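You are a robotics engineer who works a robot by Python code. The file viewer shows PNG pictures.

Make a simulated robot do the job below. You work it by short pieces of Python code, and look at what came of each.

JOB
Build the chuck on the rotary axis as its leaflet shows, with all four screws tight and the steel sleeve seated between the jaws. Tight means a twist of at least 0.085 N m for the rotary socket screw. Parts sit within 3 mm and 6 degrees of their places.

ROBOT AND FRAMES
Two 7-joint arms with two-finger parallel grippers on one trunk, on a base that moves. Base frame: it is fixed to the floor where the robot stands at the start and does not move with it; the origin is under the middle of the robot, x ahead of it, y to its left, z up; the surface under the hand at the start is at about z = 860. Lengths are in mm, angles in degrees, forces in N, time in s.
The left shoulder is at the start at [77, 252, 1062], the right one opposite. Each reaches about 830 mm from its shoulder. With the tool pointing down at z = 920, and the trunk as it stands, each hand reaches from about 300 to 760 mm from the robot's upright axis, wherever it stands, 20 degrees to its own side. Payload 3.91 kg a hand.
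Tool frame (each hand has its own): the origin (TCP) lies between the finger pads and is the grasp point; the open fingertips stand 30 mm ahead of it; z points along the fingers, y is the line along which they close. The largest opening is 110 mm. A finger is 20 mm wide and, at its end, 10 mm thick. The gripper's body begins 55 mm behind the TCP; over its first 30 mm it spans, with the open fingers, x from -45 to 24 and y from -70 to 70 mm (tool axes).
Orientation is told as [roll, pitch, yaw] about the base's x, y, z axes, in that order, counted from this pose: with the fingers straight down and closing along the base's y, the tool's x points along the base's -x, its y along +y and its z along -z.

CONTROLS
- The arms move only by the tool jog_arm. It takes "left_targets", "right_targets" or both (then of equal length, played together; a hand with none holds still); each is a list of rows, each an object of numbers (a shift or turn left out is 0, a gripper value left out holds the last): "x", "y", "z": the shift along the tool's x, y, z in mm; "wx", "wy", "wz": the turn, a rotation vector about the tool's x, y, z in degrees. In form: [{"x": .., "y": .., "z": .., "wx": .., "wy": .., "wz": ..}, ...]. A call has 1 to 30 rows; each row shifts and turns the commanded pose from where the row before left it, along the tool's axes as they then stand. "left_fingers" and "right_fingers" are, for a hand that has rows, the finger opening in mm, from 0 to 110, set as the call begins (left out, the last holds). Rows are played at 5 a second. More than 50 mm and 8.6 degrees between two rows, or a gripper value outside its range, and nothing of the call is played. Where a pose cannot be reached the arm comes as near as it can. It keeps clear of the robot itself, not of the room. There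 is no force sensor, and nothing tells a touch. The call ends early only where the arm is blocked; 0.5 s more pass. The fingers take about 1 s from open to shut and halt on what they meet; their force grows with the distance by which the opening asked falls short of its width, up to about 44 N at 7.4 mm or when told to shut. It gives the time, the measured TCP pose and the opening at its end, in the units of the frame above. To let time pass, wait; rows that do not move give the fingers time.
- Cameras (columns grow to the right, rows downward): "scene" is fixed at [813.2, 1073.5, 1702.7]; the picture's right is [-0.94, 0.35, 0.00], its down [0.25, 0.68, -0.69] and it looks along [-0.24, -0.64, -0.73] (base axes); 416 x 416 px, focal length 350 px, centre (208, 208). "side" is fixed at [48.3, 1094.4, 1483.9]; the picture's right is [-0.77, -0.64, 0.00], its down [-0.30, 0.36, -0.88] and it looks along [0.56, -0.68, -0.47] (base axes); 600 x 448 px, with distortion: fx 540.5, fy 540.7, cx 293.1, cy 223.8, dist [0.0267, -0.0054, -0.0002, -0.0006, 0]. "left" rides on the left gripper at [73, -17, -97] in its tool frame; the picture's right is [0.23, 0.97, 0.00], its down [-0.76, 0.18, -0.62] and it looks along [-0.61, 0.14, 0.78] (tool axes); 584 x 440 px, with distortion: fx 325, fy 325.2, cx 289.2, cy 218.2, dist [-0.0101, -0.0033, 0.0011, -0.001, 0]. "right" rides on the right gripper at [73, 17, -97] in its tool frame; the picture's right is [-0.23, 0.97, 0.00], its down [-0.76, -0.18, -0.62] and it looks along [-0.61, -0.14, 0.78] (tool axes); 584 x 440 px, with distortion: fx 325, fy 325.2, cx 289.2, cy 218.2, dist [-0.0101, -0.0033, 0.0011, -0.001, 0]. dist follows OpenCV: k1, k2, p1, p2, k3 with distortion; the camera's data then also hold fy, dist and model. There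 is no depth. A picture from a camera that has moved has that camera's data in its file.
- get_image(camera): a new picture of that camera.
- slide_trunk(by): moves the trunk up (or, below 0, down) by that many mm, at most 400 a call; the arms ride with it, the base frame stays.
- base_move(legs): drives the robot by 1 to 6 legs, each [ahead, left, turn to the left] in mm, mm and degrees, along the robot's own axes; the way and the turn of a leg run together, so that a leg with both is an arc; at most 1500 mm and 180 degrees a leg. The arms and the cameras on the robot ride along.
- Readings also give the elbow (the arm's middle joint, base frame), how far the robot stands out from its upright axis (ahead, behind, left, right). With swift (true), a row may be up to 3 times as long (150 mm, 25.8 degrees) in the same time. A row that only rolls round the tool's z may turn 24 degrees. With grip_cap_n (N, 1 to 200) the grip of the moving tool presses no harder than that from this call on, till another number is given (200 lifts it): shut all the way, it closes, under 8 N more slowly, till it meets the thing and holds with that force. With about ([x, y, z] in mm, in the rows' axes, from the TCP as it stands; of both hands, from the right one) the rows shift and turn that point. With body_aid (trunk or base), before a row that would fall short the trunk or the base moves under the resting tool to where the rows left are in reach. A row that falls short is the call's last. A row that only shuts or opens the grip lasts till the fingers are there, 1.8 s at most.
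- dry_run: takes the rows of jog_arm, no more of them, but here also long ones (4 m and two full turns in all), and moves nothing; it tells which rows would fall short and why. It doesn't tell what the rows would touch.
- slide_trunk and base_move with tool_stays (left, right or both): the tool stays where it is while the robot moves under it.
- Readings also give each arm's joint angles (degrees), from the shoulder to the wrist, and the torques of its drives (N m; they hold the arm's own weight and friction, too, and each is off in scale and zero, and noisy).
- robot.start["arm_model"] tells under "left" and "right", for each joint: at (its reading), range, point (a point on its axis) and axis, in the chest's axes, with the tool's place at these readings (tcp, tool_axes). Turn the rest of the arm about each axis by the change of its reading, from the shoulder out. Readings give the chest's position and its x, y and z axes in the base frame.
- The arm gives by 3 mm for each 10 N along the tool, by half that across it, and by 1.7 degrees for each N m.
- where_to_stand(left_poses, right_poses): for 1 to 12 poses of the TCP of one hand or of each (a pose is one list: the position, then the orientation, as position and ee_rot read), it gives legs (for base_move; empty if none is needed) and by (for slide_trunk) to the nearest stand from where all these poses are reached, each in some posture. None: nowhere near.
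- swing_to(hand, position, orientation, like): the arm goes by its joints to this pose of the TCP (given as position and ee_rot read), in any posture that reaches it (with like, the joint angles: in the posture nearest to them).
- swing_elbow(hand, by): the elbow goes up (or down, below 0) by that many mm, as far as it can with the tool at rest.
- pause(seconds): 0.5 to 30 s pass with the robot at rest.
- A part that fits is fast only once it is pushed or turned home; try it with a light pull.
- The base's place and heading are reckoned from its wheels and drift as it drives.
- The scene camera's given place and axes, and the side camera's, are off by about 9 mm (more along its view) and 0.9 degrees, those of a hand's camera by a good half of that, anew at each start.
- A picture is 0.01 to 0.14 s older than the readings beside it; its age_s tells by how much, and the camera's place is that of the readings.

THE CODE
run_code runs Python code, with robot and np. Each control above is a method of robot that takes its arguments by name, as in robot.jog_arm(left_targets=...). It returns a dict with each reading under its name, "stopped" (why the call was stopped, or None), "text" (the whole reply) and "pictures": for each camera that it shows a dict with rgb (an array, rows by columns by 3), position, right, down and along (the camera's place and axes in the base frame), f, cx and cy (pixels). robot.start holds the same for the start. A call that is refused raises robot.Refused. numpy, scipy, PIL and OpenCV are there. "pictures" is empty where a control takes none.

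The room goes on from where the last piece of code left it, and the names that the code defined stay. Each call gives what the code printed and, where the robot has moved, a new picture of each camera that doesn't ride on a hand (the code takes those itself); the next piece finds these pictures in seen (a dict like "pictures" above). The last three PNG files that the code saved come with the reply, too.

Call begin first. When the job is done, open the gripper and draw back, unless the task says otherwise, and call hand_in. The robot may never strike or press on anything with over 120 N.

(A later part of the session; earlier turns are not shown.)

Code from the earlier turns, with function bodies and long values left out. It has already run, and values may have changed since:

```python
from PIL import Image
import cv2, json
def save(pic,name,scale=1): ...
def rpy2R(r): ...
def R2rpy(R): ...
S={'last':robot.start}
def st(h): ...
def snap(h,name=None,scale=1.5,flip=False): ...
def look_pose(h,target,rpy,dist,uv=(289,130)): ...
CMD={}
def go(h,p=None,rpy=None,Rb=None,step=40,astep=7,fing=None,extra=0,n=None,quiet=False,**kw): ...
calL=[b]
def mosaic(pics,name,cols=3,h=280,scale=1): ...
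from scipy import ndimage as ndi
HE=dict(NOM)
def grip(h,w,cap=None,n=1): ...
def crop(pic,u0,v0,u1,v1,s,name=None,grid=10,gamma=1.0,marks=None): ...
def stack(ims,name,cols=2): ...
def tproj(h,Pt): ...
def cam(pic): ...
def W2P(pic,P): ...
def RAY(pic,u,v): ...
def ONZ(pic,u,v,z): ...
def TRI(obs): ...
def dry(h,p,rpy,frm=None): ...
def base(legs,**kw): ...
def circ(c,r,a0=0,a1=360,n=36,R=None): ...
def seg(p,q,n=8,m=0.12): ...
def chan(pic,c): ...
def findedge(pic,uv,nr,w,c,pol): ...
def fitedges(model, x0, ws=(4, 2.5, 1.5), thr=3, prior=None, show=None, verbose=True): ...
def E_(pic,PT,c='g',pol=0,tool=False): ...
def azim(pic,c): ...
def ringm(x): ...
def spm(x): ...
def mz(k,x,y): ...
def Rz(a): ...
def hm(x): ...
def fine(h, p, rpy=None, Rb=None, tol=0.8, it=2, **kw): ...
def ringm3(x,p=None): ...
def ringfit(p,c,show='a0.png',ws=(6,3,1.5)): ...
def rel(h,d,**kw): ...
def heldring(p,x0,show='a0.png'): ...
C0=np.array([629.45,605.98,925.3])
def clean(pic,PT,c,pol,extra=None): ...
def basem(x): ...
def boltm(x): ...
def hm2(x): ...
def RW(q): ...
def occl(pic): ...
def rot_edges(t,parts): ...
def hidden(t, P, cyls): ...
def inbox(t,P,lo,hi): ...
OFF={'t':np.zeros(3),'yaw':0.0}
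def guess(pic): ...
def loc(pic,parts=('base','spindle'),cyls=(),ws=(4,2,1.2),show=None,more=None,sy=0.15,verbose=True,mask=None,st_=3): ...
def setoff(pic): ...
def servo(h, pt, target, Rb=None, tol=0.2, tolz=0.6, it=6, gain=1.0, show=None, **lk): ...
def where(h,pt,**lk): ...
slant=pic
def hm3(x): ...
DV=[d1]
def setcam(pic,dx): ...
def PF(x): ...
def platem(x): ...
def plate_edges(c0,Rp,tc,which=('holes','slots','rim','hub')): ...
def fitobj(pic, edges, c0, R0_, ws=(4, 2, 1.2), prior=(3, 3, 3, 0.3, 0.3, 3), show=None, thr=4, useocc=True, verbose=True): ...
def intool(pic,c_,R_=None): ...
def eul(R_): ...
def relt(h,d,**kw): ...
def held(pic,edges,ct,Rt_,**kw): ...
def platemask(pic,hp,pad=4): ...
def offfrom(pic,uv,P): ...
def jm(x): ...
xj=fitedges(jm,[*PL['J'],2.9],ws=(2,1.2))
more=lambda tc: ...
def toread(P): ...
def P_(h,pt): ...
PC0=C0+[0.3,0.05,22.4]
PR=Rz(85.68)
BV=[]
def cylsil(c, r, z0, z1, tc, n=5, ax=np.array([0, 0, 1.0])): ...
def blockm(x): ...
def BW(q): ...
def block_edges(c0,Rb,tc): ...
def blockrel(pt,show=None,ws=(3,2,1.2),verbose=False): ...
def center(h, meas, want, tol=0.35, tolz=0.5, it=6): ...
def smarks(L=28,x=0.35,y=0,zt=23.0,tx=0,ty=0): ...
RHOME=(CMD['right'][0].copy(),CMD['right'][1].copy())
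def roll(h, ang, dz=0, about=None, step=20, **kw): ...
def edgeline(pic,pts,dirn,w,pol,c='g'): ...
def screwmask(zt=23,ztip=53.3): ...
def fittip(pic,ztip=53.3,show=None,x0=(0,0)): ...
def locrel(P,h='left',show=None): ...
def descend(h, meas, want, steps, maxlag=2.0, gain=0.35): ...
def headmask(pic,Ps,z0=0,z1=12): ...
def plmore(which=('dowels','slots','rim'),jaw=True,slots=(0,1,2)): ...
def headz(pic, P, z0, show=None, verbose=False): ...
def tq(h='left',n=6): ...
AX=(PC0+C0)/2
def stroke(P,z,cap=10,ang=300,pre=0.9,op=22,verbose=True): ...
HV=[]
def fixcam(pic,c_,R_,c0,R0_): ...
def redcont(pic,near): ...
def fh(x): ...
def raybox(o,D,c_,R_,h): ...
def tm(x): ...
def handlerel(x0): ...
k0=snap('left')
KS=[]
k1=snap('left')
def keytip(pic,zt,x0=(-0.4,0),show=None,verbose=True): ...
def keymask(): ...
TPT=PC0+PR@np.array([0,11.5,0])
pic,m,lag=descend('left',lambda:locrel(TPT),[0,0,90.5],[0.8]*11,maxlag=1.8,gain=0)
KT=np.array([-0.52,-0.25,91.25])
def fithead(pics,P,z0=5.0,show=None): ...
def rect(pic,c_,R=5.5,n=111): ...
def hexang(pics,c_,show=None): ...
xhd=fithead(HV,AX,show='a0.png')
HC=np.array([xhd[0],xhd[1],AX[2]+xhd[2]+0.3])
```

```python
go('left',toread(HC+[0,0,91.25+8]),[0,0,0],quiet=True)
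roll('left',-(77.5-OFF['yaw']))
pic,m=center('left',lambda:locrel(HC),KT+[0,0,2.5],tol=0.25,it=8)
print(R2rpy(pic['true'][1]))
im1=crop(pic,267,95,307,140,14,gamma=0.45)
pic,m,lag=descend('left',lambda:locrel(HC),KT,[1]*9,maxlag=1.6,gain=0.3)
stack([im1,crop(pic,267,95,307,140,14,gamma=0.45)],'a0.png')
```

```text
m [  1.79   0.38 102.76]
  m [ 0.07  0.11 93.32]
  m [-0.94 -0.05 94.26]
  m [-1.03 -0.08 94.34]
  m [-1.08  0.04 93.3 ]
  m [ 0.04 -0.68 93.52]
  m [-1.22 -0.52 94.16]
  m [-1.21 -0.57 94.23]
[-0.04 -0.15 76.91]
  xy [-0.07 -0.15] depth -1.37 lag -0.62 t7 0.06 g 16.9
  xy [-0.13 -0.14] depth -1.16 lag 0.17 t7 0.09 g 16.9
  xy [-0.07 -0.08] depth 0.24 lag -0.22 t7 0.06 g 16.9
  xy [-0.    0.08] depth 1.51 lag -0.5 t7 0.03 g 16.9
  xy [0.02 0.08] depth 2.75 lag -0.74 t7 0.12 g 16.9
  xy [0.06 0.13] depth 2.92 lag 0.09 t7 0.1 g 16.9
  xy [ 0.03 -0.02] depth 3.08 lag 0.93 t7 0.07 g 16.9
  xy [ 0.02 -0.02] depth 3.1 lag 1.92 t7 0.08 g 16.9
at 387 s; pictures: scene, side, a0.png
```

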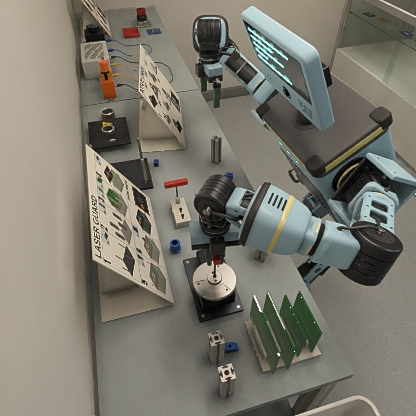

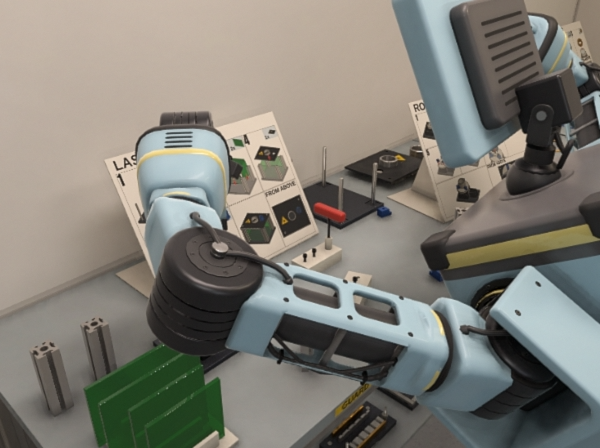

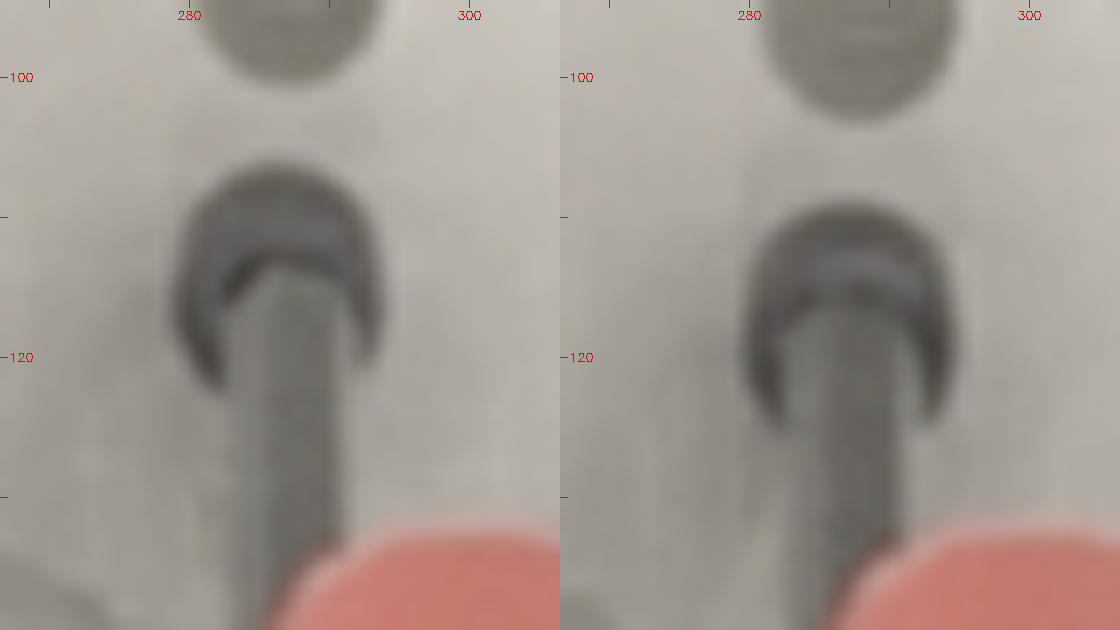

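```python
T0=tq(n=12);print('baseline',T0)
def tighten(P,steps,lim=0.13,about=None):
    tot=0;about=KT if about is None else about
    for a_ in steps:
        r=roll('left',a_,about=about);tot+=a_
        t=tq(n=4)-T0
        if abs(t)>lim*0.6: t=(t+2*(tq(n=8)-T0))/3
        pic,m=locrel(P)
        print(tot,'torque',round(t,3),'xy',(m-KT)[:2],'depth',round(KT[2]-m[2],2),'yaw',round(R2rpy(pic['true'][1])[2],1),'g',S['last']['left_grip_width'])
        if abs(t)>lim or r.get('bad'): break
    return pic,t
pic,t=tighten(HC,[3]*14)
crop(pic,267,95,307,140,14,'a0.png',gamma=0.45);
```

```text
baseline 0.058
3 torque 0.0 xy [-0.05  0.03] depth 3.06 yaw 73.9 g 16.9
6 torque 0.007 xy [0.04 0.06] depth 3.2 yaw 71.0 g 16.9
9 torque -0.023 xy [-0.03  0.08] depth 3.07 yaw 68.1 g 16.9
12 torque -0.051 xy [0.04 0.09] depth 3.23 yaw 65.2 g 16.9
15 torque -0.063 xy [0.07 0.  ] depth 3.46 yaw 62.4 g 16.9
18 torque -0.048 xy [0.03 0.  ] depth 3.43 yaw 59.2 g 16.9
21 torque -0.058 xy [0.02 0.08] depth 3.43 yaw 56.3 g 16.9
24 torque -0.055 xy [0.03 0.1 ] depth 3.41 yaw 53.2 g 16.9
27 torque -0.073 xy [0.04 0.11] depth 3.5 yaw 50.6 g 16.9
30 torque -0.068 xy [0.06 0.15] depth 3.46 yaw 47.7 g 16.9
33 torque -0.044 xy [0.01 0.19] depth 3.42 yaw 44.0 g 16.9
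36 torque -0.088 xy [-0.04  0.16] depth 3.4 yaw 41.3 g 16.9
39 torque -0.06 xy [-0.06  0.11] depth 3.2 yaw 38.4 g 16.9
42 torque -0.063 xy [0.   0.15] depth 3.25 yaw 35.5 g 16.9
at 447 s; pictures: scene, side, a0.png
```

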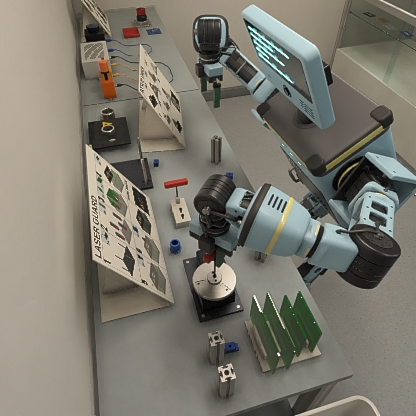

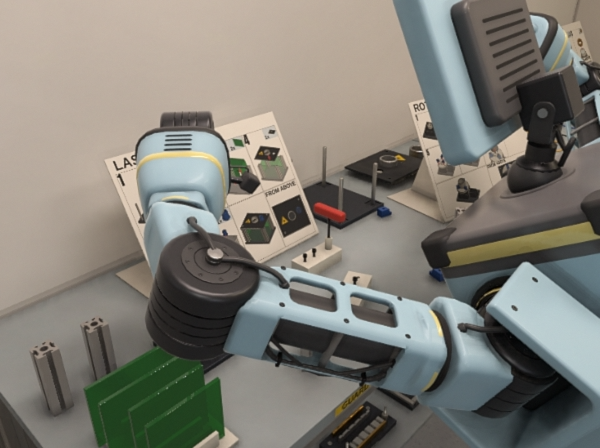

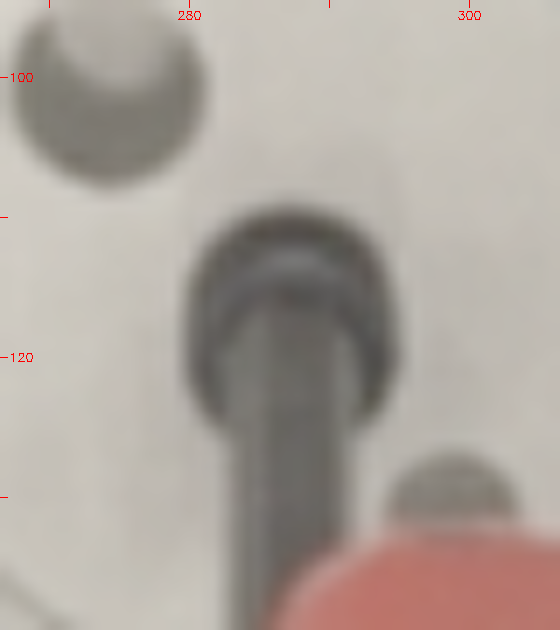

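```python
pic,t=tighten(HC,[6]*16,lim=0.14)
crop(pic,267,95,307,140,14,'a0.png',gamma=0.45);
```

```text
6 torque -0.103 xy [0.01 0.21] depth 3.31 yaw 29.4 g 16.9
12 torque -0.122 xy [-0.    0.26] depth 3.26 yaw 23.3 g 16.9
18 torque -0.134 xy [-0.02  0.23] depth 3.33 yaw 17.4 g 16.9
24 torque -0.056 xy [0.   0.15] depth 3.36 yaw 11.3 g 16.9
30 torque -0.171 xy [0.01 0.24] depth 3.32 yaw 5.5 g 16.9
at 480 s; pictures: scene, side, a0.png
```

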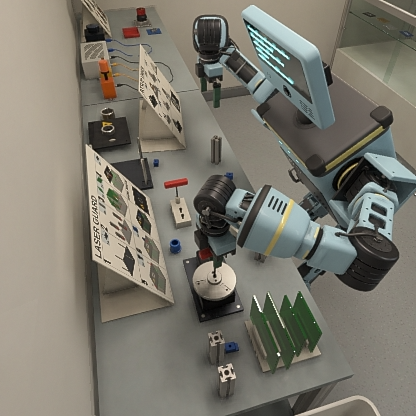

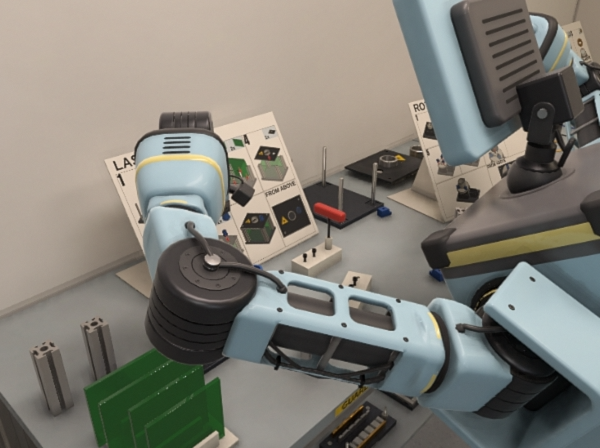

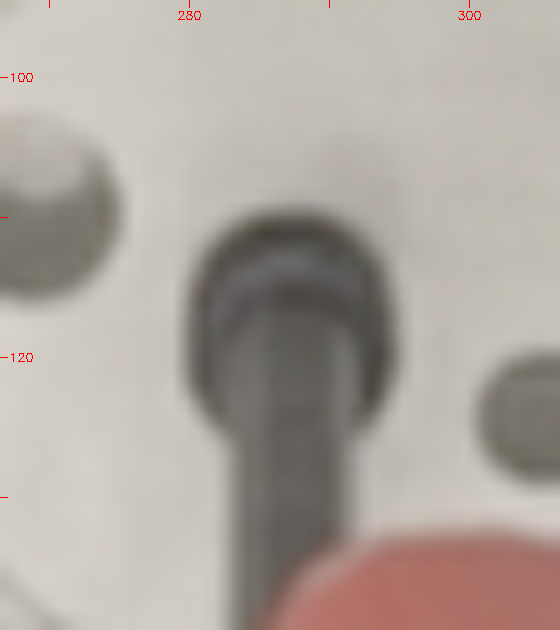

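```python
print('held torque',tq(n=12)-T0)
roll('left',-5,about=KT);print('unloaded',tq(n=10)-T0)
relt('left',[0,0,-8],quiet=True,step=2);pic,m=locrel(HC);print(m-KT)
relt('left',[0,0,-25],quiet=True,step=10)
pic,m=locrel(HC);print(m-KT)
c_,R_=fitobj(pic,lambda c0,Rp,tc:plate_edges(c0,Rp,tc,('slots','rim')),PC0,PR,prior=(1,1,.3,.1,.1,2));print(c_-PC0,eul(R_))
keytip(pic,91.25)
crop(pic,255,70,325,140,12,'a0.png',gamma=0.45);
```

```text
held torque -0.144
unloaded 0.013999999999999992
[0.06 0.21 1.89]
[-0.41  0.63 26.92]
fit [-0.    0.03  0.05  0.01 -0.    0.1 ] n 36 med 0.06 inl 1.0
[-0.    0.03  0.05] [-0.   -0.01 85.78]
fit [-0.94 -0.04  2.63  0.08] n 23 med 0.05 inl 1.0
at 494 s; pictures: scene, side, a0.png
```

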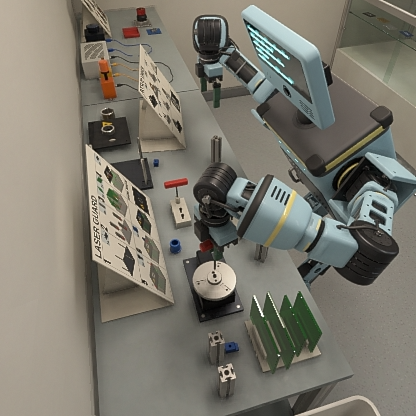

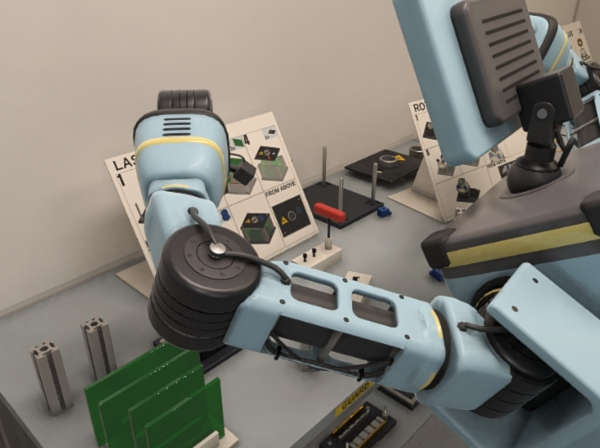

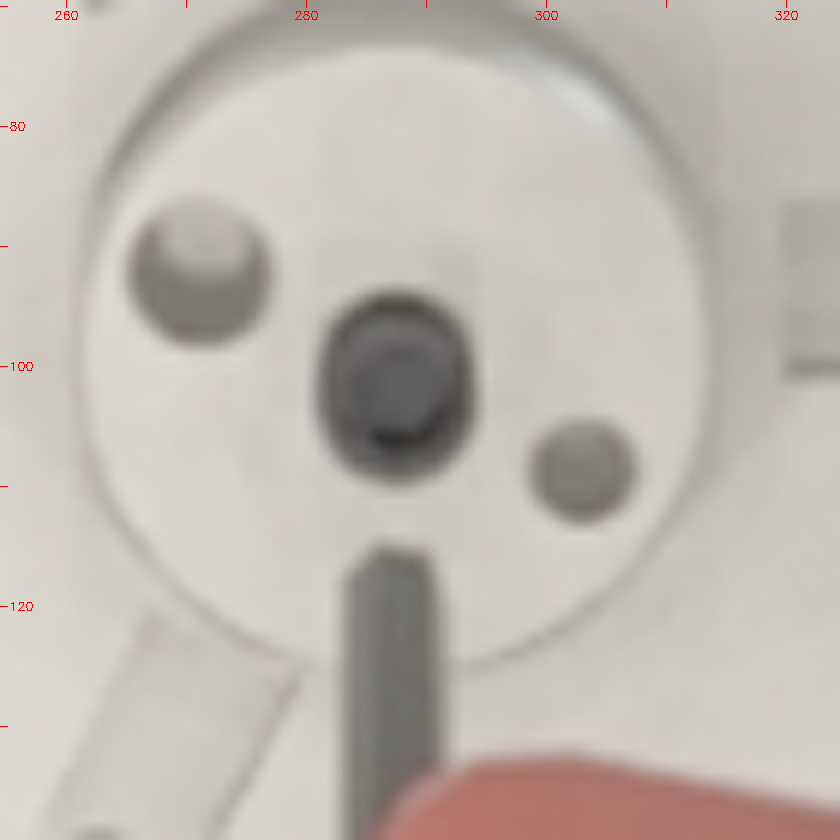

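```python
KT=np.array([-0.8,-0.1,91.25])
TM=[129.17,0.05,27.12]
def key_home():
    global KT
    go('left',[CMD['left'][0][0],CMD['left'][0][1],1100],quiet=True,step=25)
    go('left',[540,480,1110],[0,0,18.95],quiet=True)
    go('left',[476.3,433.8,1060],[0,0,18.95],quiet=True,step=25)
    pic=snap('left');x=keytip(pic,KT[2],x0=KT[:2]);KT=np.array([x[0],x[1],KT[2]])
    pic,m=center('left',lambda:blockrel(TM),KT+[0,0,3],tol=0.35,tolz=0.8,it=7)
    pic,m,lag=descend('left',lambda:blockrel(TM),KT,[1.5]*5,maxlag=1.6,gain=0.3)
    return pic,m,lag
pic,m,lag=key_home()
crop(pic,255,85,325,150,10,'a0.png',gamma=0.6);
```

```text
fit [-0.9  -0.13  2.44 -0.06] n 23 med 0.12 inl 1.0
  m [ -0.8    0.24 144.07]
  m [-0.34 -1.29 95.99]
  m [-0.76 -0.59 94.5 ]
  m [-0.87 -0.55 94.55]
  m [-0.87 -0.54 94.57]
  m [-0.85 -0.54 94.6 ]
  m [ 0.11  0.15 93.49]
  xy [-0.01  0.38] depth -0.94 lag 0.16 t7 0.08 g 16.9
  xy [-0.43 -0.03] depth 0.87 lag -0.15 t7 0.06 g 16.9
  xy [-0.09 -0.  ] depth 1.97 lag 0.26 t7 0.11 g 16.9
  xy [0.28 0.02] depth 4.43 lag -0.71 t7 0.06 g 16.9
  xy [ 0.26 -0.01] depth 5.6 lag -0.37 t7 0.08 g 16.9
at 504 s; pictures: scene, side, a0.png
```

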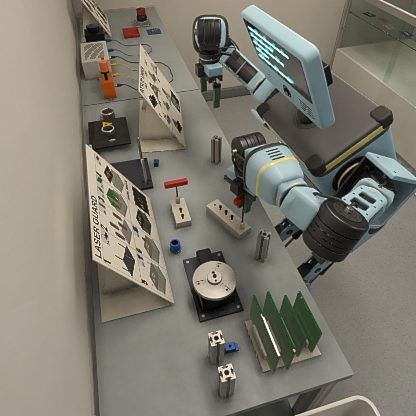

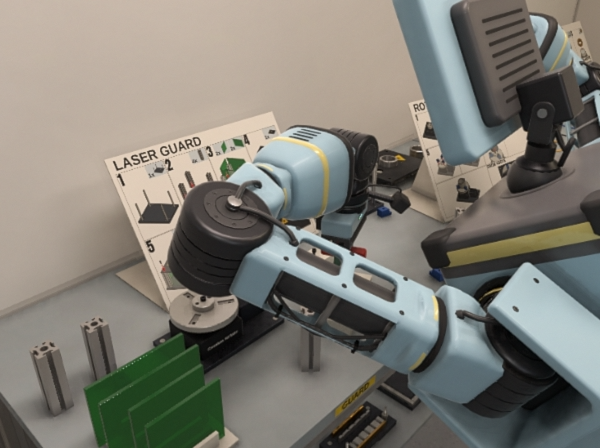

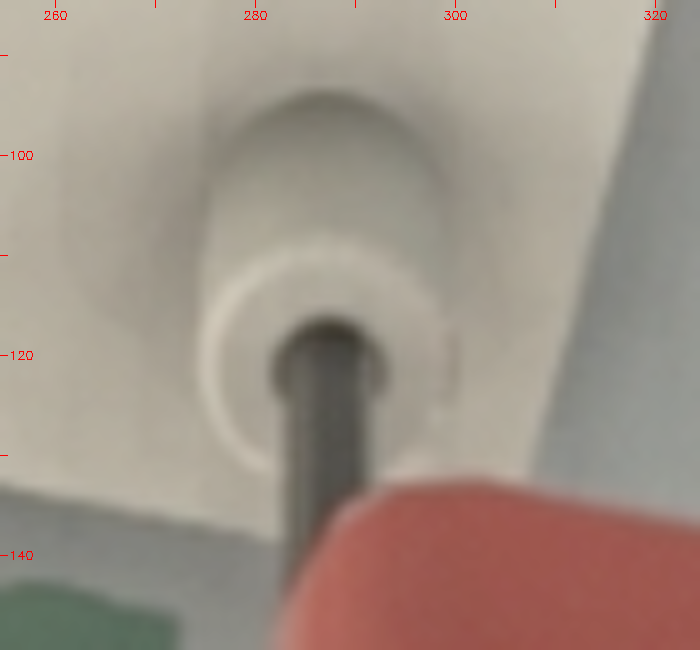

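```python
def key_down(m):
    rest=51.4-(KT[2]-m[2])
    pic,m,lag=descend('left',lambda:blockrel(TM),KT,[(rest-2)/4]*4+[1,1],maxlag=2.0,gain=0.3)
    if KT[2]-m[2]<49: print('NOT DOWN');return
    grip('left',40,n=2)
    rel('left',[0,0,85],step=15,quiet=True)
    return snap('left')
pic=key_down(m)
crop(pic,100,0,480,260,2.5,'a0.png');
go('left',[560,600,1070],[0,0,0],quiet=True,fing=80)
JC=xj[:3].copy()
LK=dict(parts=('base',),cyls=[(C0[:2],55,925,930),(PC0[:2],5.5,PC0[2],PC0[2]+6)],more=plmore())
JV=[]
for rp,dist,uv in [([0,0,0],235,(300,120)),([0,-10,60],240,(289,110)),([0,0,-70],240,(289,120))]:
    p=look_pose('left',toread(JC),rp,dist,uv); p[2]=max(p[2],1035)
    r=go('left',p,rp,extra=1)
    JV.append(snap('left'));loc(JV[-1],**LK)
    if r.get('bad'): break
mosaic(JV,'a1.png',2,280,1.4)
```

```text
xy [0.62 0.2 ] depth 17.1 lag -0.51 t7 0.05 g 16.9
  xy [0.59 0.03] depth 28.05 lag -0.52 t7 0.11 g 16.9
  xy [ 0.71 -0.  ] depth 39.38 lag -0.9 t7 0.13 g 16.9
  xy [0.68 0.25] depth 50.22 lag -0.78 t7 0.13 g 16.9
  xy [ 0.43 -0.25] depth 51.31 lag -0.87 t7 0.01 g 16.9
  xy [0.68 0.03] depth 51.61 lag -0.18 t7 0.09 g 16.9
left [ 646.8  754.3 1037.7] [0.2, 0.0, 0.0] err [2.19 1.54 2.7 ] [0.2 0.  0. ] g 80.1 J [ 145   56  -95   79  100 -106   23] elb [ 364  844 1137]
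fit [ 0.   -0.03  0.95 -0.08  0.01 -0.05] n 75 med 0.07 inl 1.0
left [ 641.1  734.4 1036.8] [0.0, -10.2, 59.9] err [-0.16 -0.86  1.8 ] [ 0.17 -0.1  -0.1 ] g 80.1 J [ 146   57  -97   90   93 -104   91] elb [ 360  841 1146]
fit [ 1.5   0.71  0.72  0.   -0.01 -0.  ] n 12 med 0.08 inl 1.0
left [ 649.3  778.2 1036.7] [0.1, 0.2, -70.3] err [1.13 3.09 1.7 ] [ 0.22 -0.03 -0.3 ] g 80.1 J [ 144   57  -93   76   98 -107  -51] elb [ 365  847 1131]
fit [ 0.74  1.01  0.99 -0.53  0.1   0.05] n 40 med 0.17 inl 0.95
at 523 s; pictures: scene, side, a0.png, a1.png
```

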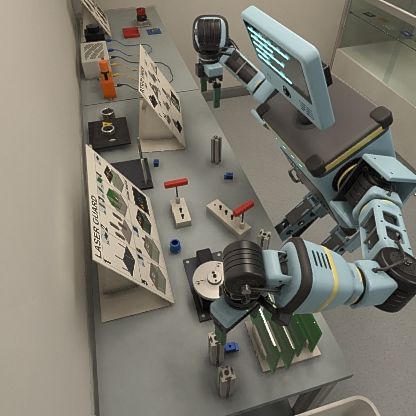

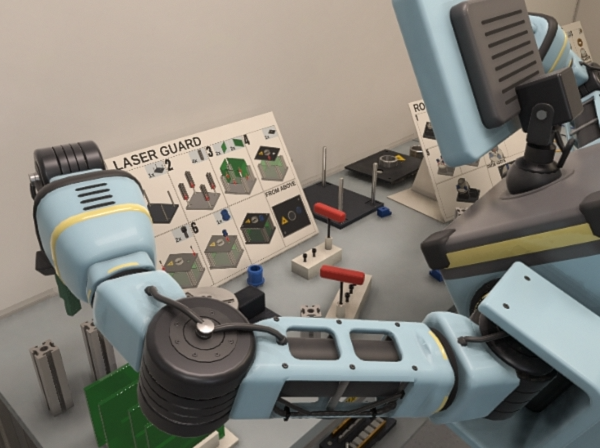

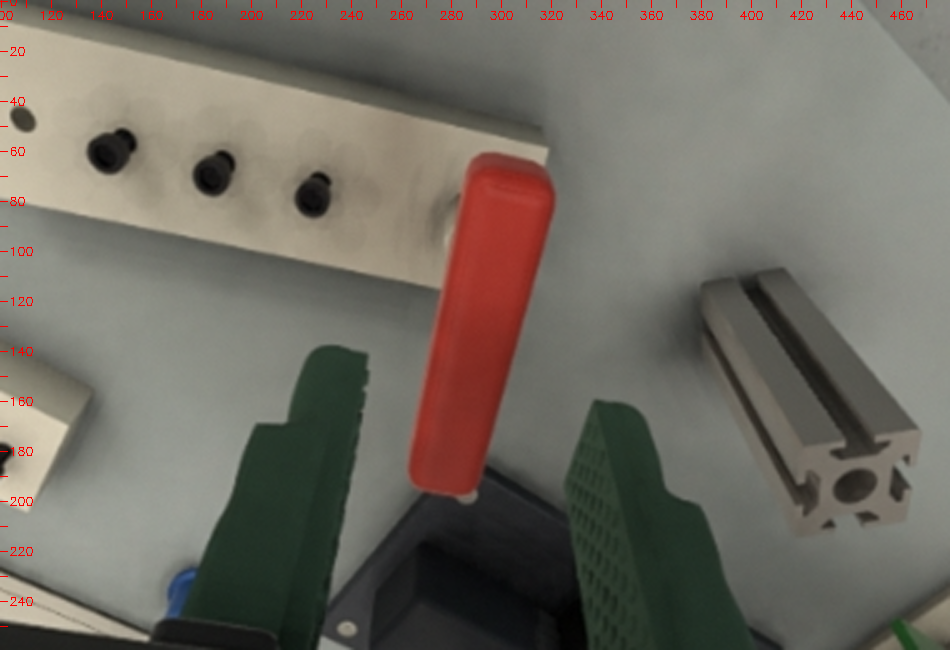

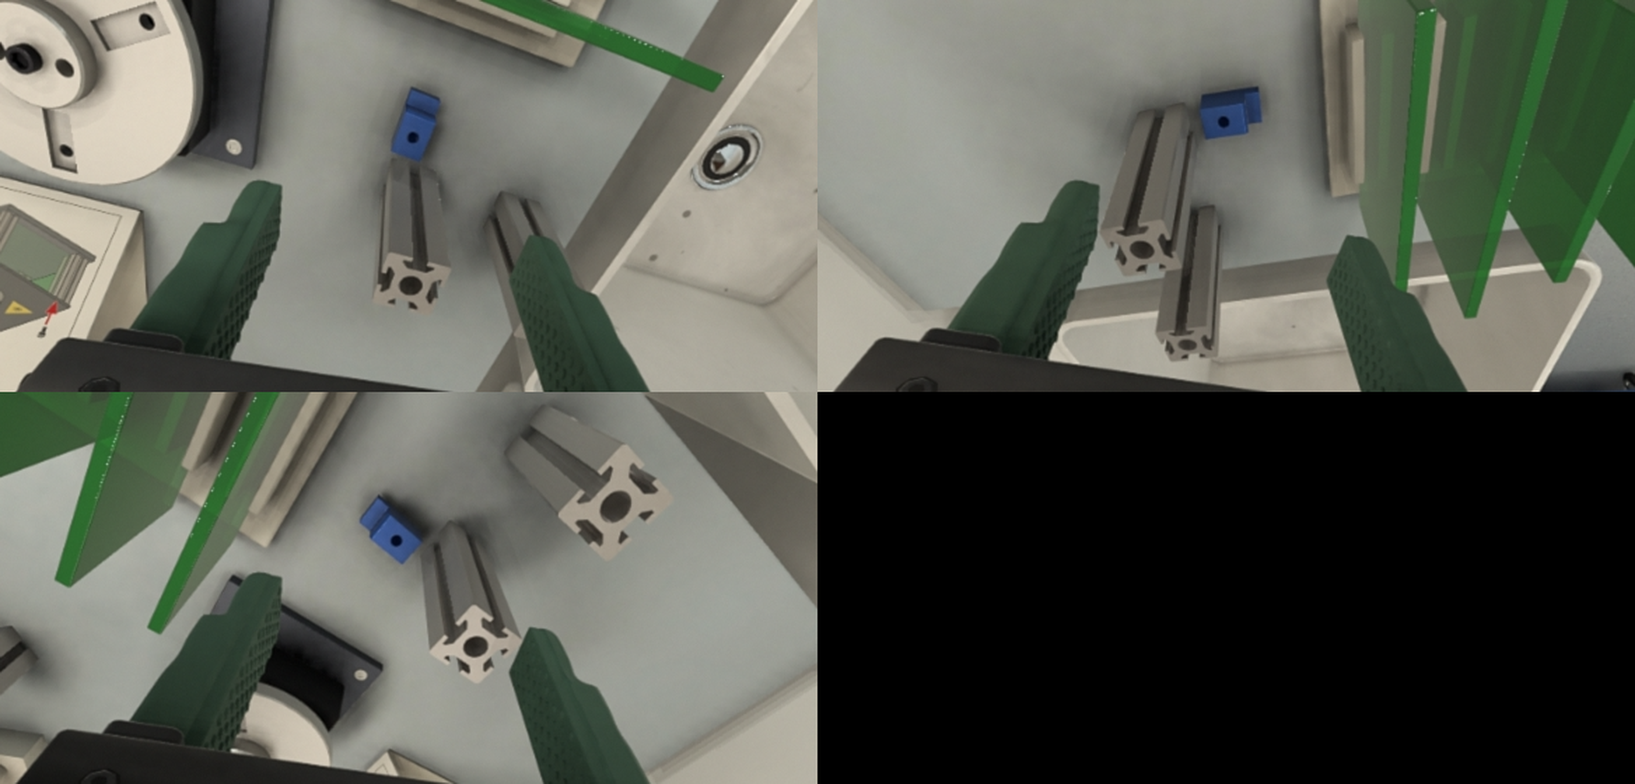

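```python
def mq(i,x,y): return (JV[i],(x+.5)/1.4-.5-584*(i%2),(y+.5)/1.4-.5-280*(i//2))
for p in JV: p.pop('cam');t,Rt=guess(p);p['cam']=(t+Rt@HE['left'][0],Rt@HE['left'][1])
man4={0:dict(J=(412.5,137),P1=(410,286),B1=(234,146),G1=(720,82)),1:dict(J=(1223,122),P1=(1141,249),P2=(1187,345),G0=(1426,10),G1=(1401,288)),2:dict(J=(396,540),P1=(476,646),P2=(615,506),B1=(360,675),G0=(155,631))}
ob4=[(i,k,*mq(i,*q)[1:]) for i,dd in man4.items() for k,q in dd.items()]
P4={k:TRI([(JV[i],u,v) for i,kk,u,v in ob4 if kk==k]) for k in sorted(set(o[1] for o in ob4))};print(P4)
z=P4['P1'][0][2]
print('post1',[ONZ(*mq(2,*q),z) for q in [(473,604),(521,640),(479,682),(430,647)]])
print('post2',[ONZ(*mq(2,*q),z) for q in [(627,445),(673,497),(609,560),(558,510)]])
stack([crop(JV[0],265,50,330,125,9,gamma=0.6),crop(JV[1],262,50,330,110,9,gamma=0.6),crop(JV[2],245,62,312,130,9,gamma=0.6),crop(slant,450,100,520,165,9,gamma=0.6),crop(DV[2],195,170,260,225,9,gamma=0.6),crop(BV[4],15,165,105,235,6.5,gamma=0.6)],'a0.png',3)
```

```text
{'B1': (array([680.64, 660.97, 870.7 ]), [0.06, 0.06]), 'G0': (array([565.22, 701.39, 969.74]), [0.75, 0.75]), 'G1': (array([572.34, 869.18, 935.67]), [8.27, 8.27]), 'J': (array([648.52, 761.47, 879.67]), [0.61, 0.61, 0.13]), 'P1': (array([687.23, 767.57, 967.31]), [0.84, 0.81, 0.12]), 'P2': (array([691.94, 842.44, 968.02]), [0.19, 0.19])}
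post1 [array([673.29, 783.26, 967.31]), array([702.03, 780.85, 967.31]), array([700.89, 752.67, 967.31]), array([670.23, 756.28, 967.31])]
post2 [array([680.45, 858.3 , 967.31]), array([707.82, 856.13, 967.31]), array([706.52, 827.18, 967.31]), array([676.01, 830.05, 967.31])]
at 523 s; pictures: a0.png
```

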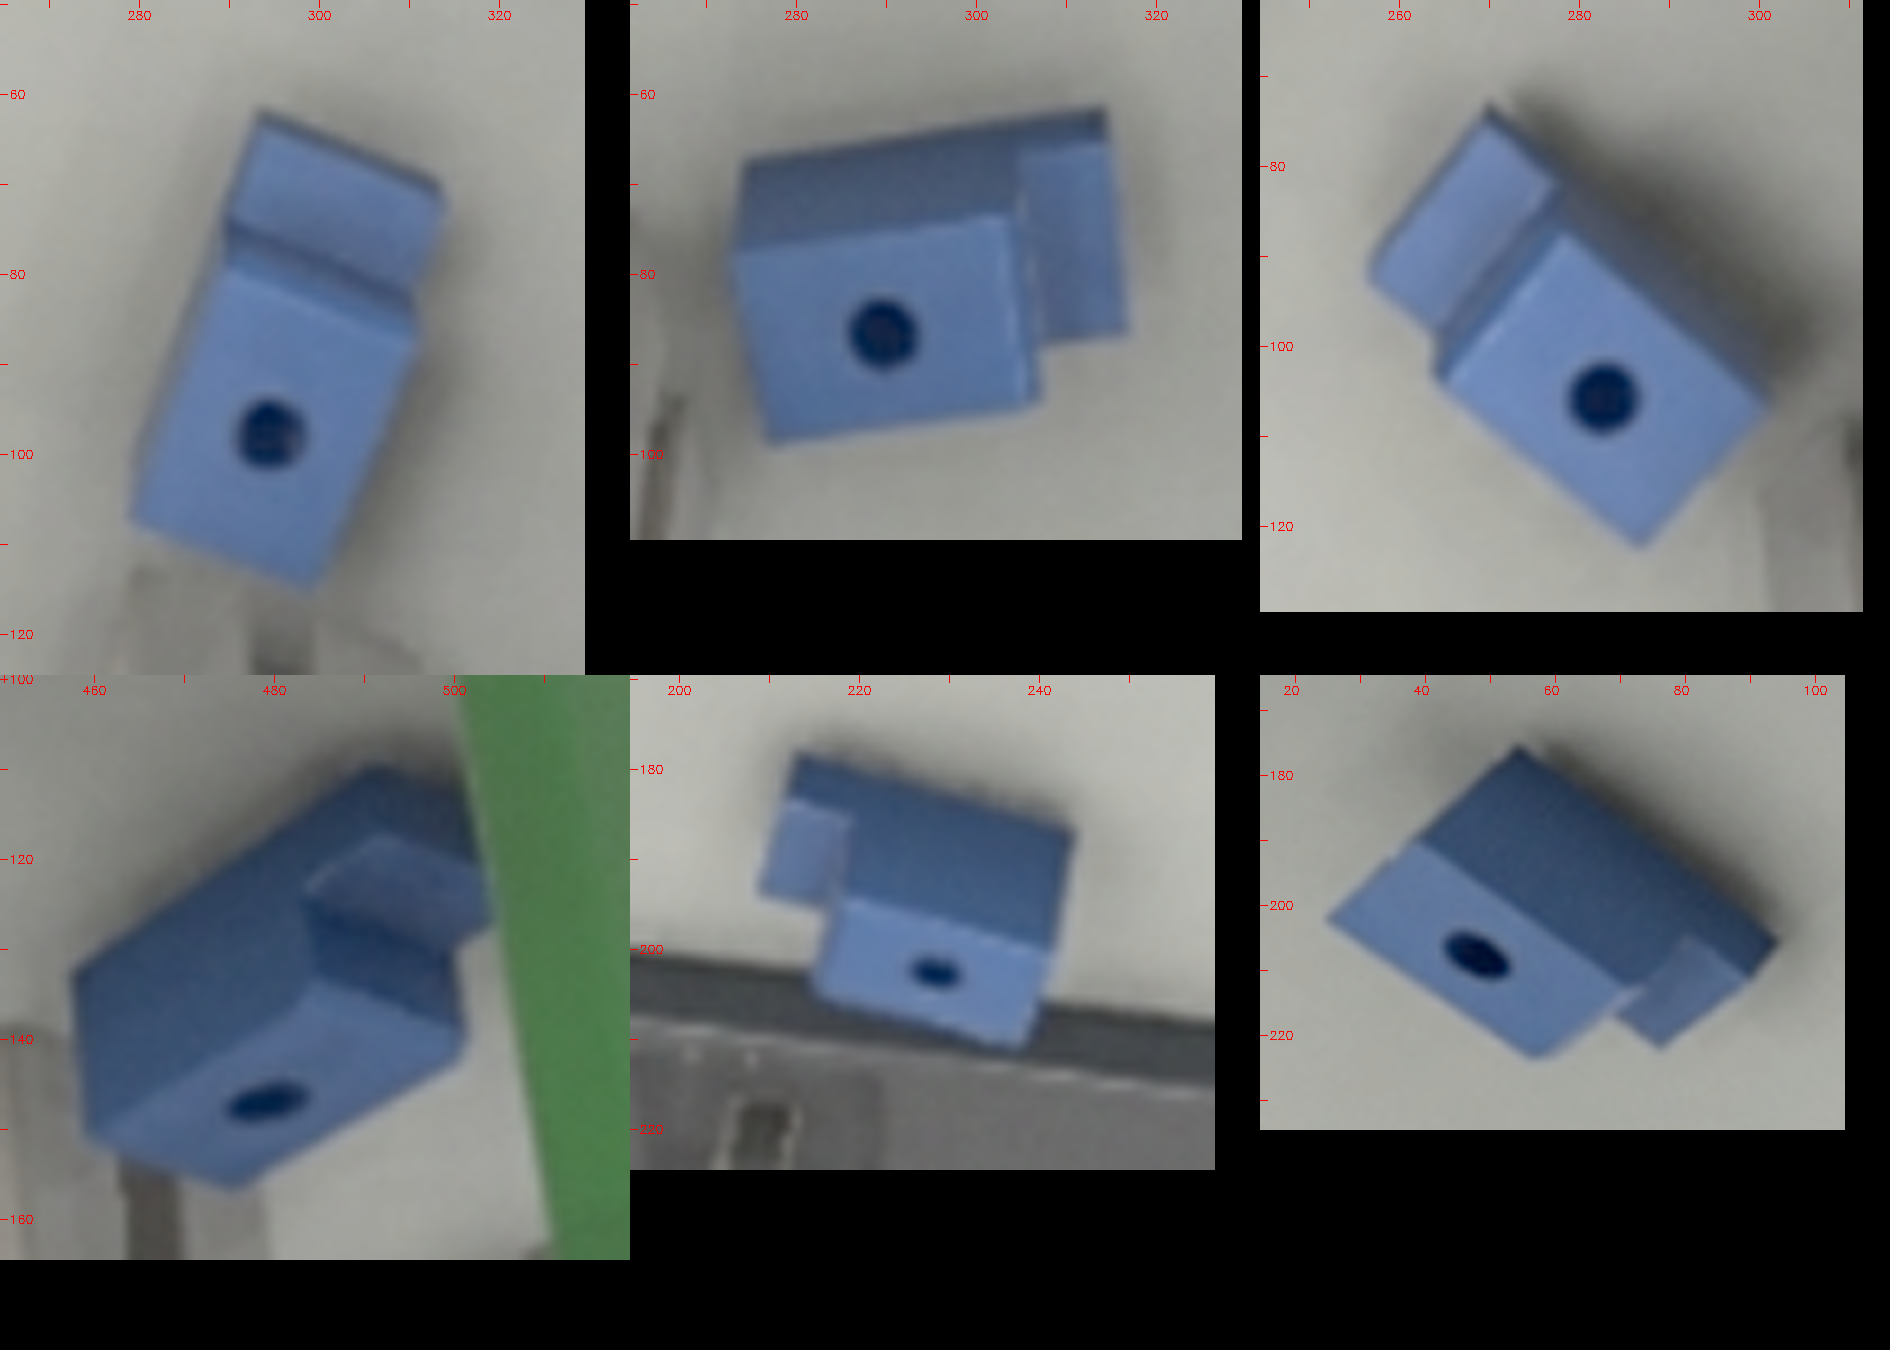

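```python
JM=dict(xr=11.7,xu=-12,xs=-21,w=8.4,zs=-10,zb=-17.5,rh=3.09,ch=0.8)
def jawprof(J): return [(J['xr'],0),(J['xu']+J['ch'],0),(J['xu'],-J['ch']),(J['xu'],J['zs']),(J['xs'],J['zs']),(J['xs'],J['zb']),(J['xr'],J['zb'])]
def jawsegs(J):
    pr_=jawprof(J);n=len(pr_);E=[]
    for i in range(n):
        (a_,b_),(c_,d_)=pr_[i],pr_[(i+1)%n]
        for s in (-1,1): E.append(((a_,s*J['w'],b_),(c_,s*J['w'],d_)))
        E.append(((a_,-J['w'],b_),(a_,J['w'],b_)))
    return np.array(E,float)
def pinhole(tc,c0,P):
    a=c0-tc;a/=np.linalg.norm(a);e1=np.cross(a,[0.3,0.5,0.1]);e1/=np.linalg.norm(e1);e2=np.cross(a,e1);Q=P-tc
    return np.c_[Q@e1,Q@e2]/(Q@a)[:,None]*np.linalg.norm(c0-tc)
def jawsil(c0,Rj,tc,J=None,sp=1.6):
    J=J or JM;E=jawsegs(J);M=np.zeros((700,700),np.uint8);f=lambda P:pinhole(tc,c0,c0+P@Rj.T)*10+350
    for (x0,z1) in ((J['xu'],0),(J['xs'],J['zs'])):
        pts=[(x,y,z) for x,z in ([(J['xr'],0),(x0+J['ch'],0),(x0,-J['ch'])] if z1==0 else [(J['xr'],z1),(x0,z1)])+[(x0,J['zb']),(J['xr'],J['zb'])] for y in(-J['w'],J['w'])]
        cv2.fillConvexPoly(M,cv2.convexHull(np.round(f(np.array(pts,float))).astype(np.int32)),1)
    out=[]
    for k,(a_,b_) in enumerate(E):
        Ln=np.linalg.norm(f(a_[None])-f(b_[None]))/10
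        if Ln<3: continue
        s=np.linspace(1.0/Ln,1-1.0/Ln,max(2,int(Ln/sp)));P=a_+(b_-a_)*s[:,None];q=f(P);t=q[-1]-q[0];t/=np.linalg.norm(t);n_=np.array([-t[1],t[0]])
        g=lambda d:M[np.round(q[:,1]+d*n_[1]).astype(int),np.round(q[:,0]+d*n_[0]).astype(int)]
        for sg in (1,-1):
            ok=(g(2.5*sg)==0)&(g(10*sg)==0)&(g(-2.5*sg)==1)
            if ok.any(): out.append((k,s[ok],sg))
    return out
def jaw_from(sil,c0,Rj,J):
    E=jawsegs(J);L=[]
    for k,s,sg in sil:
        a_,b_=E[k];P=a_+(b_-a_)*s[:,None];T=np.tile((b_-a_)/np.linalg.norm(b_-a_)*sg,(len(s),1))
        L.append(((c0+P@Rj.T,T@Rj.T),'r',1))
    return L+[(circ(c0,J['rh'],n=14,R=Rj),'b',1)]
def jaw_edges(c0,Rj,tc): return jaw_from(jawsil(c0,Rj,tc),c0,Rj,JM)
jy=np.degrees(np.arctan2(*(ONZ(JV[0],279,107,881)-ONZ(JV[0],289.5,79.5,881))[1::-1]));print(jy)
JP=JV+[calL[0],calL[1],calL[6],slant]
JC=np.array([648.9,761.3,881.3])
base_c=[cam(p) for p in JP]
keys=['xr','xu','xs','w','zs','zb']
xx=np.r_[JC,jy,[JM[k] for k in keys],np.zeros(3*len(JP))]
for it in range(2):
    J_=dict(JM,**dict(zip(keys,xx[4:10])));SIL=[jawsil(xx[:3],Rz(xx[3]),bc[0],J_) for bc in base_c]
    def jm2(x):
        J_=dict(JM,**dict(zip(keys,x[4:10])));out=[]
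        for i,p in enumerate(JP):
            p['cam']=(base_c[i][0]+x[10+3*i:13+3*i],base_c[i][1]);out+=[E_(p,*l) for l in jaw_from(SIL[i],x[:3],Rz(x[3]),J_)]
        return out
    xx=fitedges(jm2,xx,ws=(3,2,1.2),thr=6,prior=np.r_[1,1,1,3,np.full(6,2),np.full(9,.7),np.full(12,.2)],show='a0.png')
```

```text
-8.532722790638934
fit [648.92 761.3  881.49  -7.75  11.86 -12.68 -20.76   8.79 -11.03 -18.52
   0.22  -0.06   0.19   1.37   0.67   0.75   0.65  -0.68   0.18  -0.
   0.06   0.05  -0.    -0.03   0.09  -0.1    0.07  -0.26  -0.01  -0.09
  -0.06] n 493 med 0.07 inl 0.98
fit [648.92 761.3  881.51  -7.76  11.87 -12.7  -20.76   8.78 -11.01 -18.57
   0.2   -0.05   0.3    1.35   0.64   0.85   0.68  -0.68   0.19  -0.01
   0.05   0.08  -0.02  -0.07   0.17  -0.07   0.13  -0.43  -0.01  -0.1
  -0.04] n 497 med 0.07 inl 0.99
at 523 s; pictures: none, as the robot has not moved
```

```python
JM.update(xr=11.87,xu=-12.7,xs=-20.76,w=8.78,zs=-11.0,zb=-18.55)
JC=xx[:3].copy();JY=xx[3]
print('panel far top',ONZ(*mq(0,720,82),970))
gp=JC+Rz(JY)@np.array([-11.5,0,0])+[0,0,15]
go('left',toread([gp[0],gp[1],1035]),[0,0,-70],quiet=True,fing=34)
roll('left',187.76+OFF['yaw']-70);st('left')
dry('left',[toread(gp)],[R2rpy(CMD['left'][1])])
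pic=snap('left','a1.png',1.5);loc(pic,**LK)
print(pic['true'][0]-gp,R2rpy(pic['true'][1]))
```

```text
panel far top [576.86 851.58 970.  ]
left [645.2, 765.3, 1038.8] [-0.6, -0.1, 171.7] grip 34.2 J [140.7, 57.3, -88.4, 78.6, 96.3, -108.8, -166.1] t 525.6
every row is in reach
fit [ 0.41 -0.8   0.33 -0.19  0.01 -0.13] n 114 med 0.16 inl 0.96
[  1.41   0.93 141.53] [ -0.31  -0.04 171.96]
at 526 s; pictures: scene, side, a1.png
```

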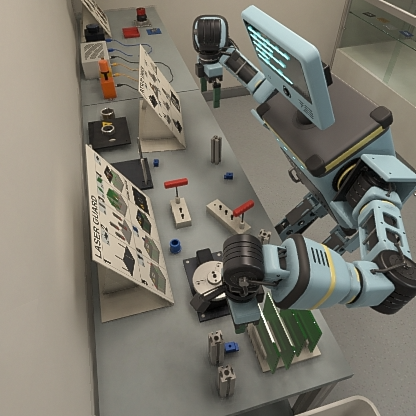

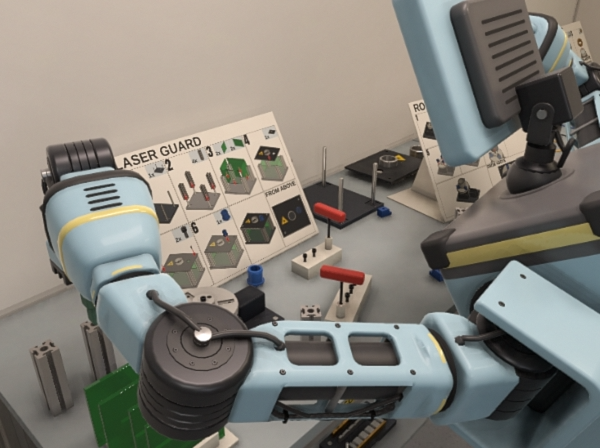

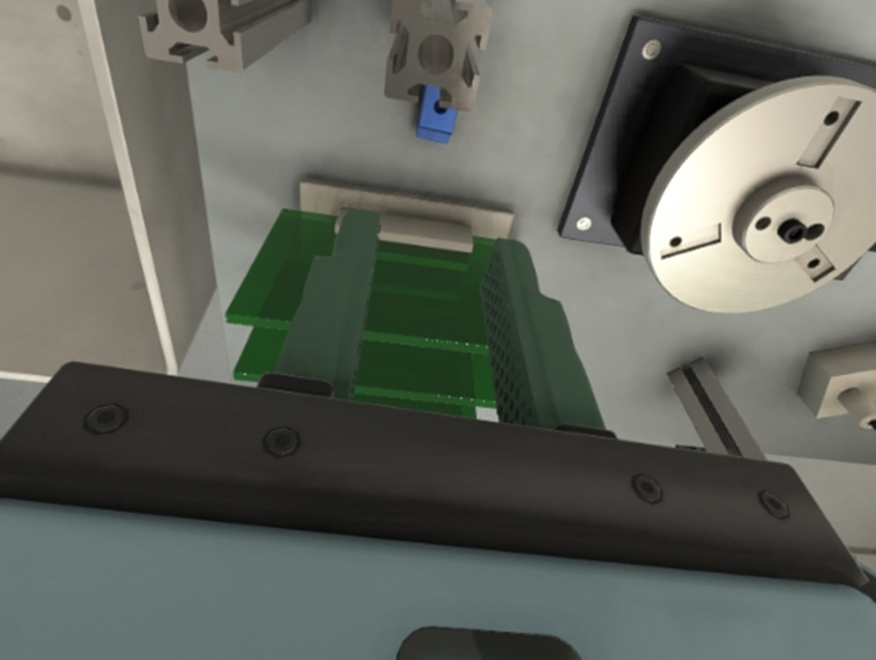

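```python
LK=dict(parts=('base',),cyls=[(C0[:2],55,925,930),(PC0[:2],5.5,PC0[2],PC0[2]+6)],more=plmore(jaw=False))
Rg=rpy2R([0,0,172.24-OFF['yaw']])
go('left',toread(gp+[0,0,70]),Rb=Rg,step=20)
pic,m=center('left',lambda:locrel(gp),[0,0,24],tol=0.7,tolz=1,it=4)
save(pic,'a1.png',1.5);print(R2rpy(pic['true'][1]))
for nm,P in dict(p1a=(673.3,783.3,967.3),p1b=(670.2,756.3,967.3),p2=(676,830,967.3),g0=(568,701,970),g1=(579.5,851,970)).items(): print(nm,intool(pic,np.array(P)))
Image.fromarray(robot.get_image(camera='scene')['pictures']['scene']['rgb'][240:410,170:330]).resize((960,1020),Image.LANCZOS).save('a0.png')
```

```text
left [645.6 765.  967.9] [-0.4, -0.1, 172.0] err [1.48 1.07 0.51] [0.41 0.04 0.11] g 34.2 J [ 134   60  -91   84   94 -101 -164] elb [ 357  858 1100]
  m [-1.62  0.9  71.5 ]
  m [ 1.17 -1.76 25.6 ]
  m [ 0.82  0.08 24.59]
  m [ 0.38  1.14 23.55]
[ -0.35   0.23 172.33]
p1a [ 33.38 -24.31 -46.95]
p1b [ 33.92   2.86 -47.11]
p2 [ 29.83 -70.96 -46.69]
g0 [-59.98  71.28 -50.6 ]
g1 [-68.6  -78.91 -49.73]
at 529 s; pictures: scene, side, a1.png, a0.png
```

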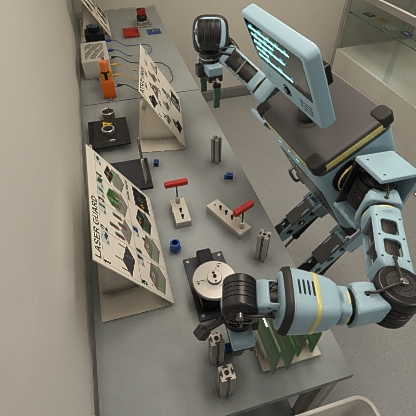

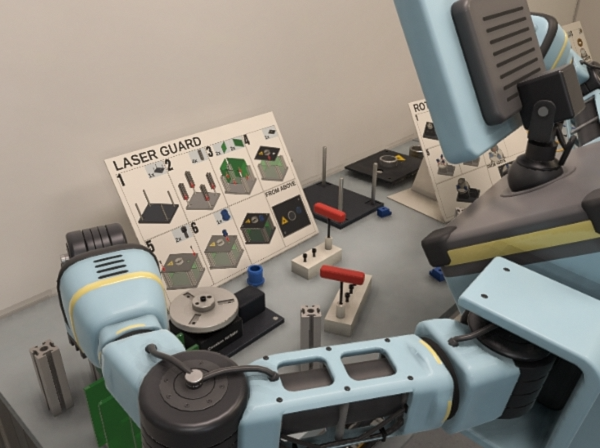

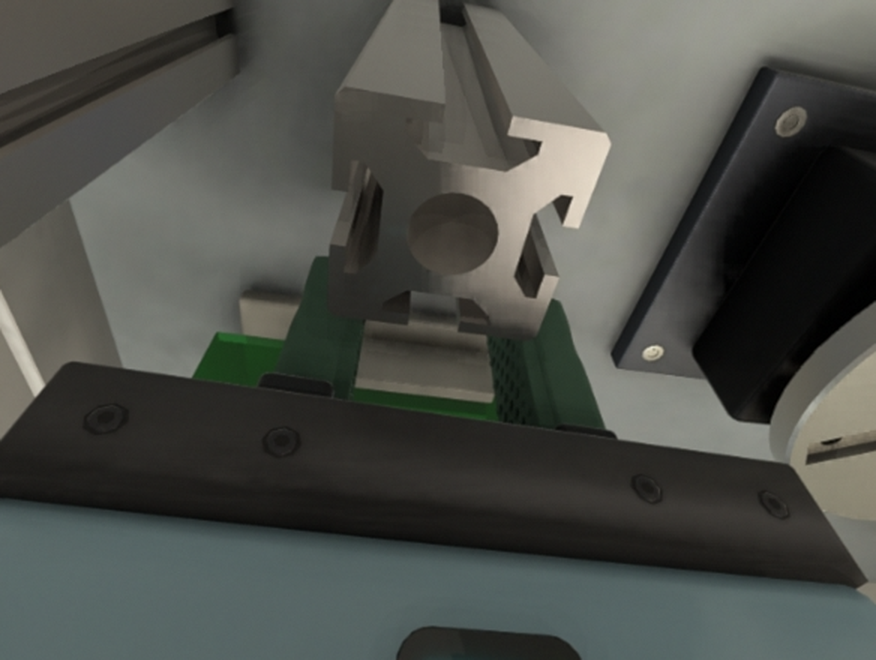

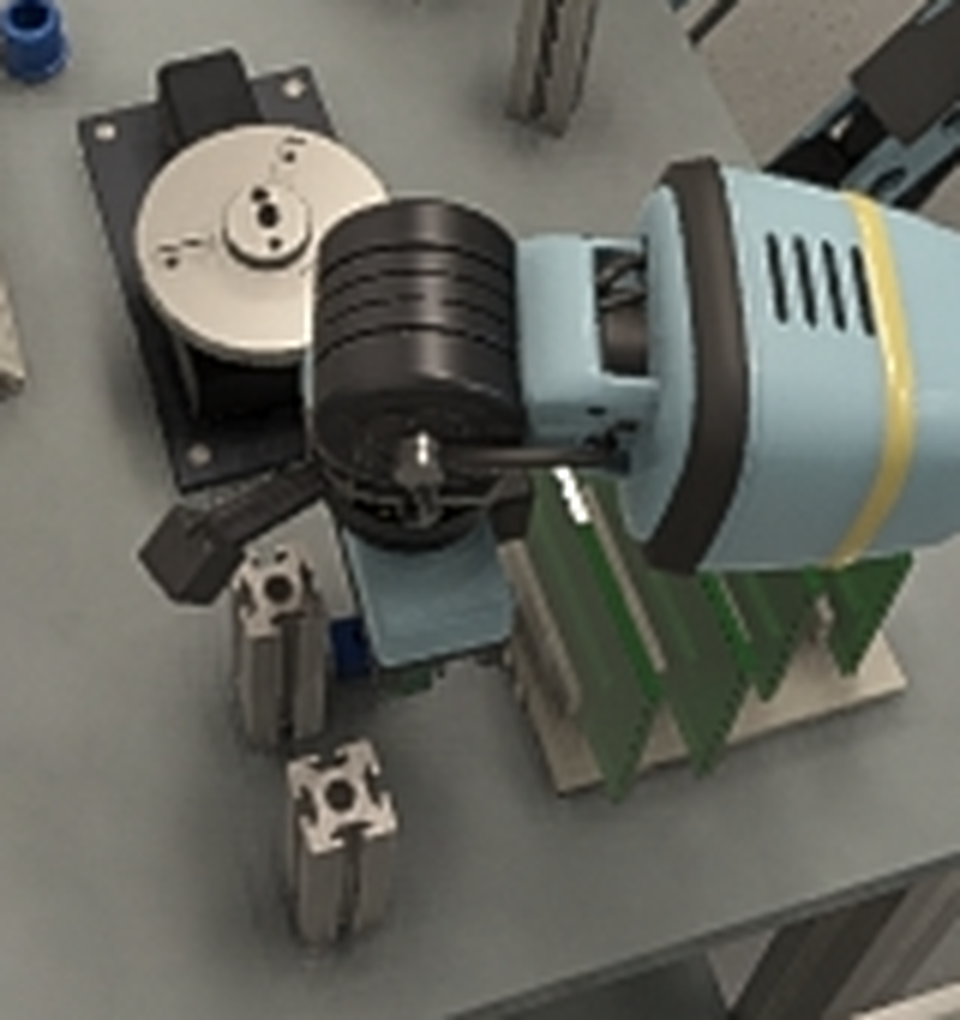

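```python
pic,m,lag=descend('left',lambda:locrel(gp),[0,0,0],[8,8,7],maxlag=2.0,gain=0.4)
save(pic,'a0.png',1.5)
if lag<2:
    print(grip('left',0,cap=30));pic,m=locrel(JC);print(m);jawin=m.copy()
    rel('left',[0,0,30],step=6,quiet=True)
    rel('left',[0,0,115],step=15)
    pic=snap('left','a1.png',1.5);loc(pic,**LK)
    print(ONZ(pic,*((np.array([435,52])+.5)/1.5-.5),967.3),S['last']['left_grip_width'])
```

```text
xy [-1.28  0.73] depth -14.67 lag -0.86 t7 0.11 g 34.2
  xy [-1.37 -0.33] depth -5.87 lag -1.66 t7 0.03 g 34.2
  xy [-0.18  0.18] depth -0.43 lag -0.1 t7 0.04 g 34.2
17.4
[11.42  0.14 15.09]
left [ 644.6  765.1 1041.3] [-0.4, -0.1, 172.0] err [1.42 0.84 1.3 ] [0.41 0.04 0.11] g 17.4 J [ 142   57  -89   79   97 -109 -166] elb [ 366  844 1128]
fit [-1.13 -0.31  0.64 -0.16 -0.14  0.02] n 109 med 0.17 inl 0.98
[684.68 767.11 967.3 ] 17.4
at 537 s; pictures: scene, side, a0.png, a1.png
```

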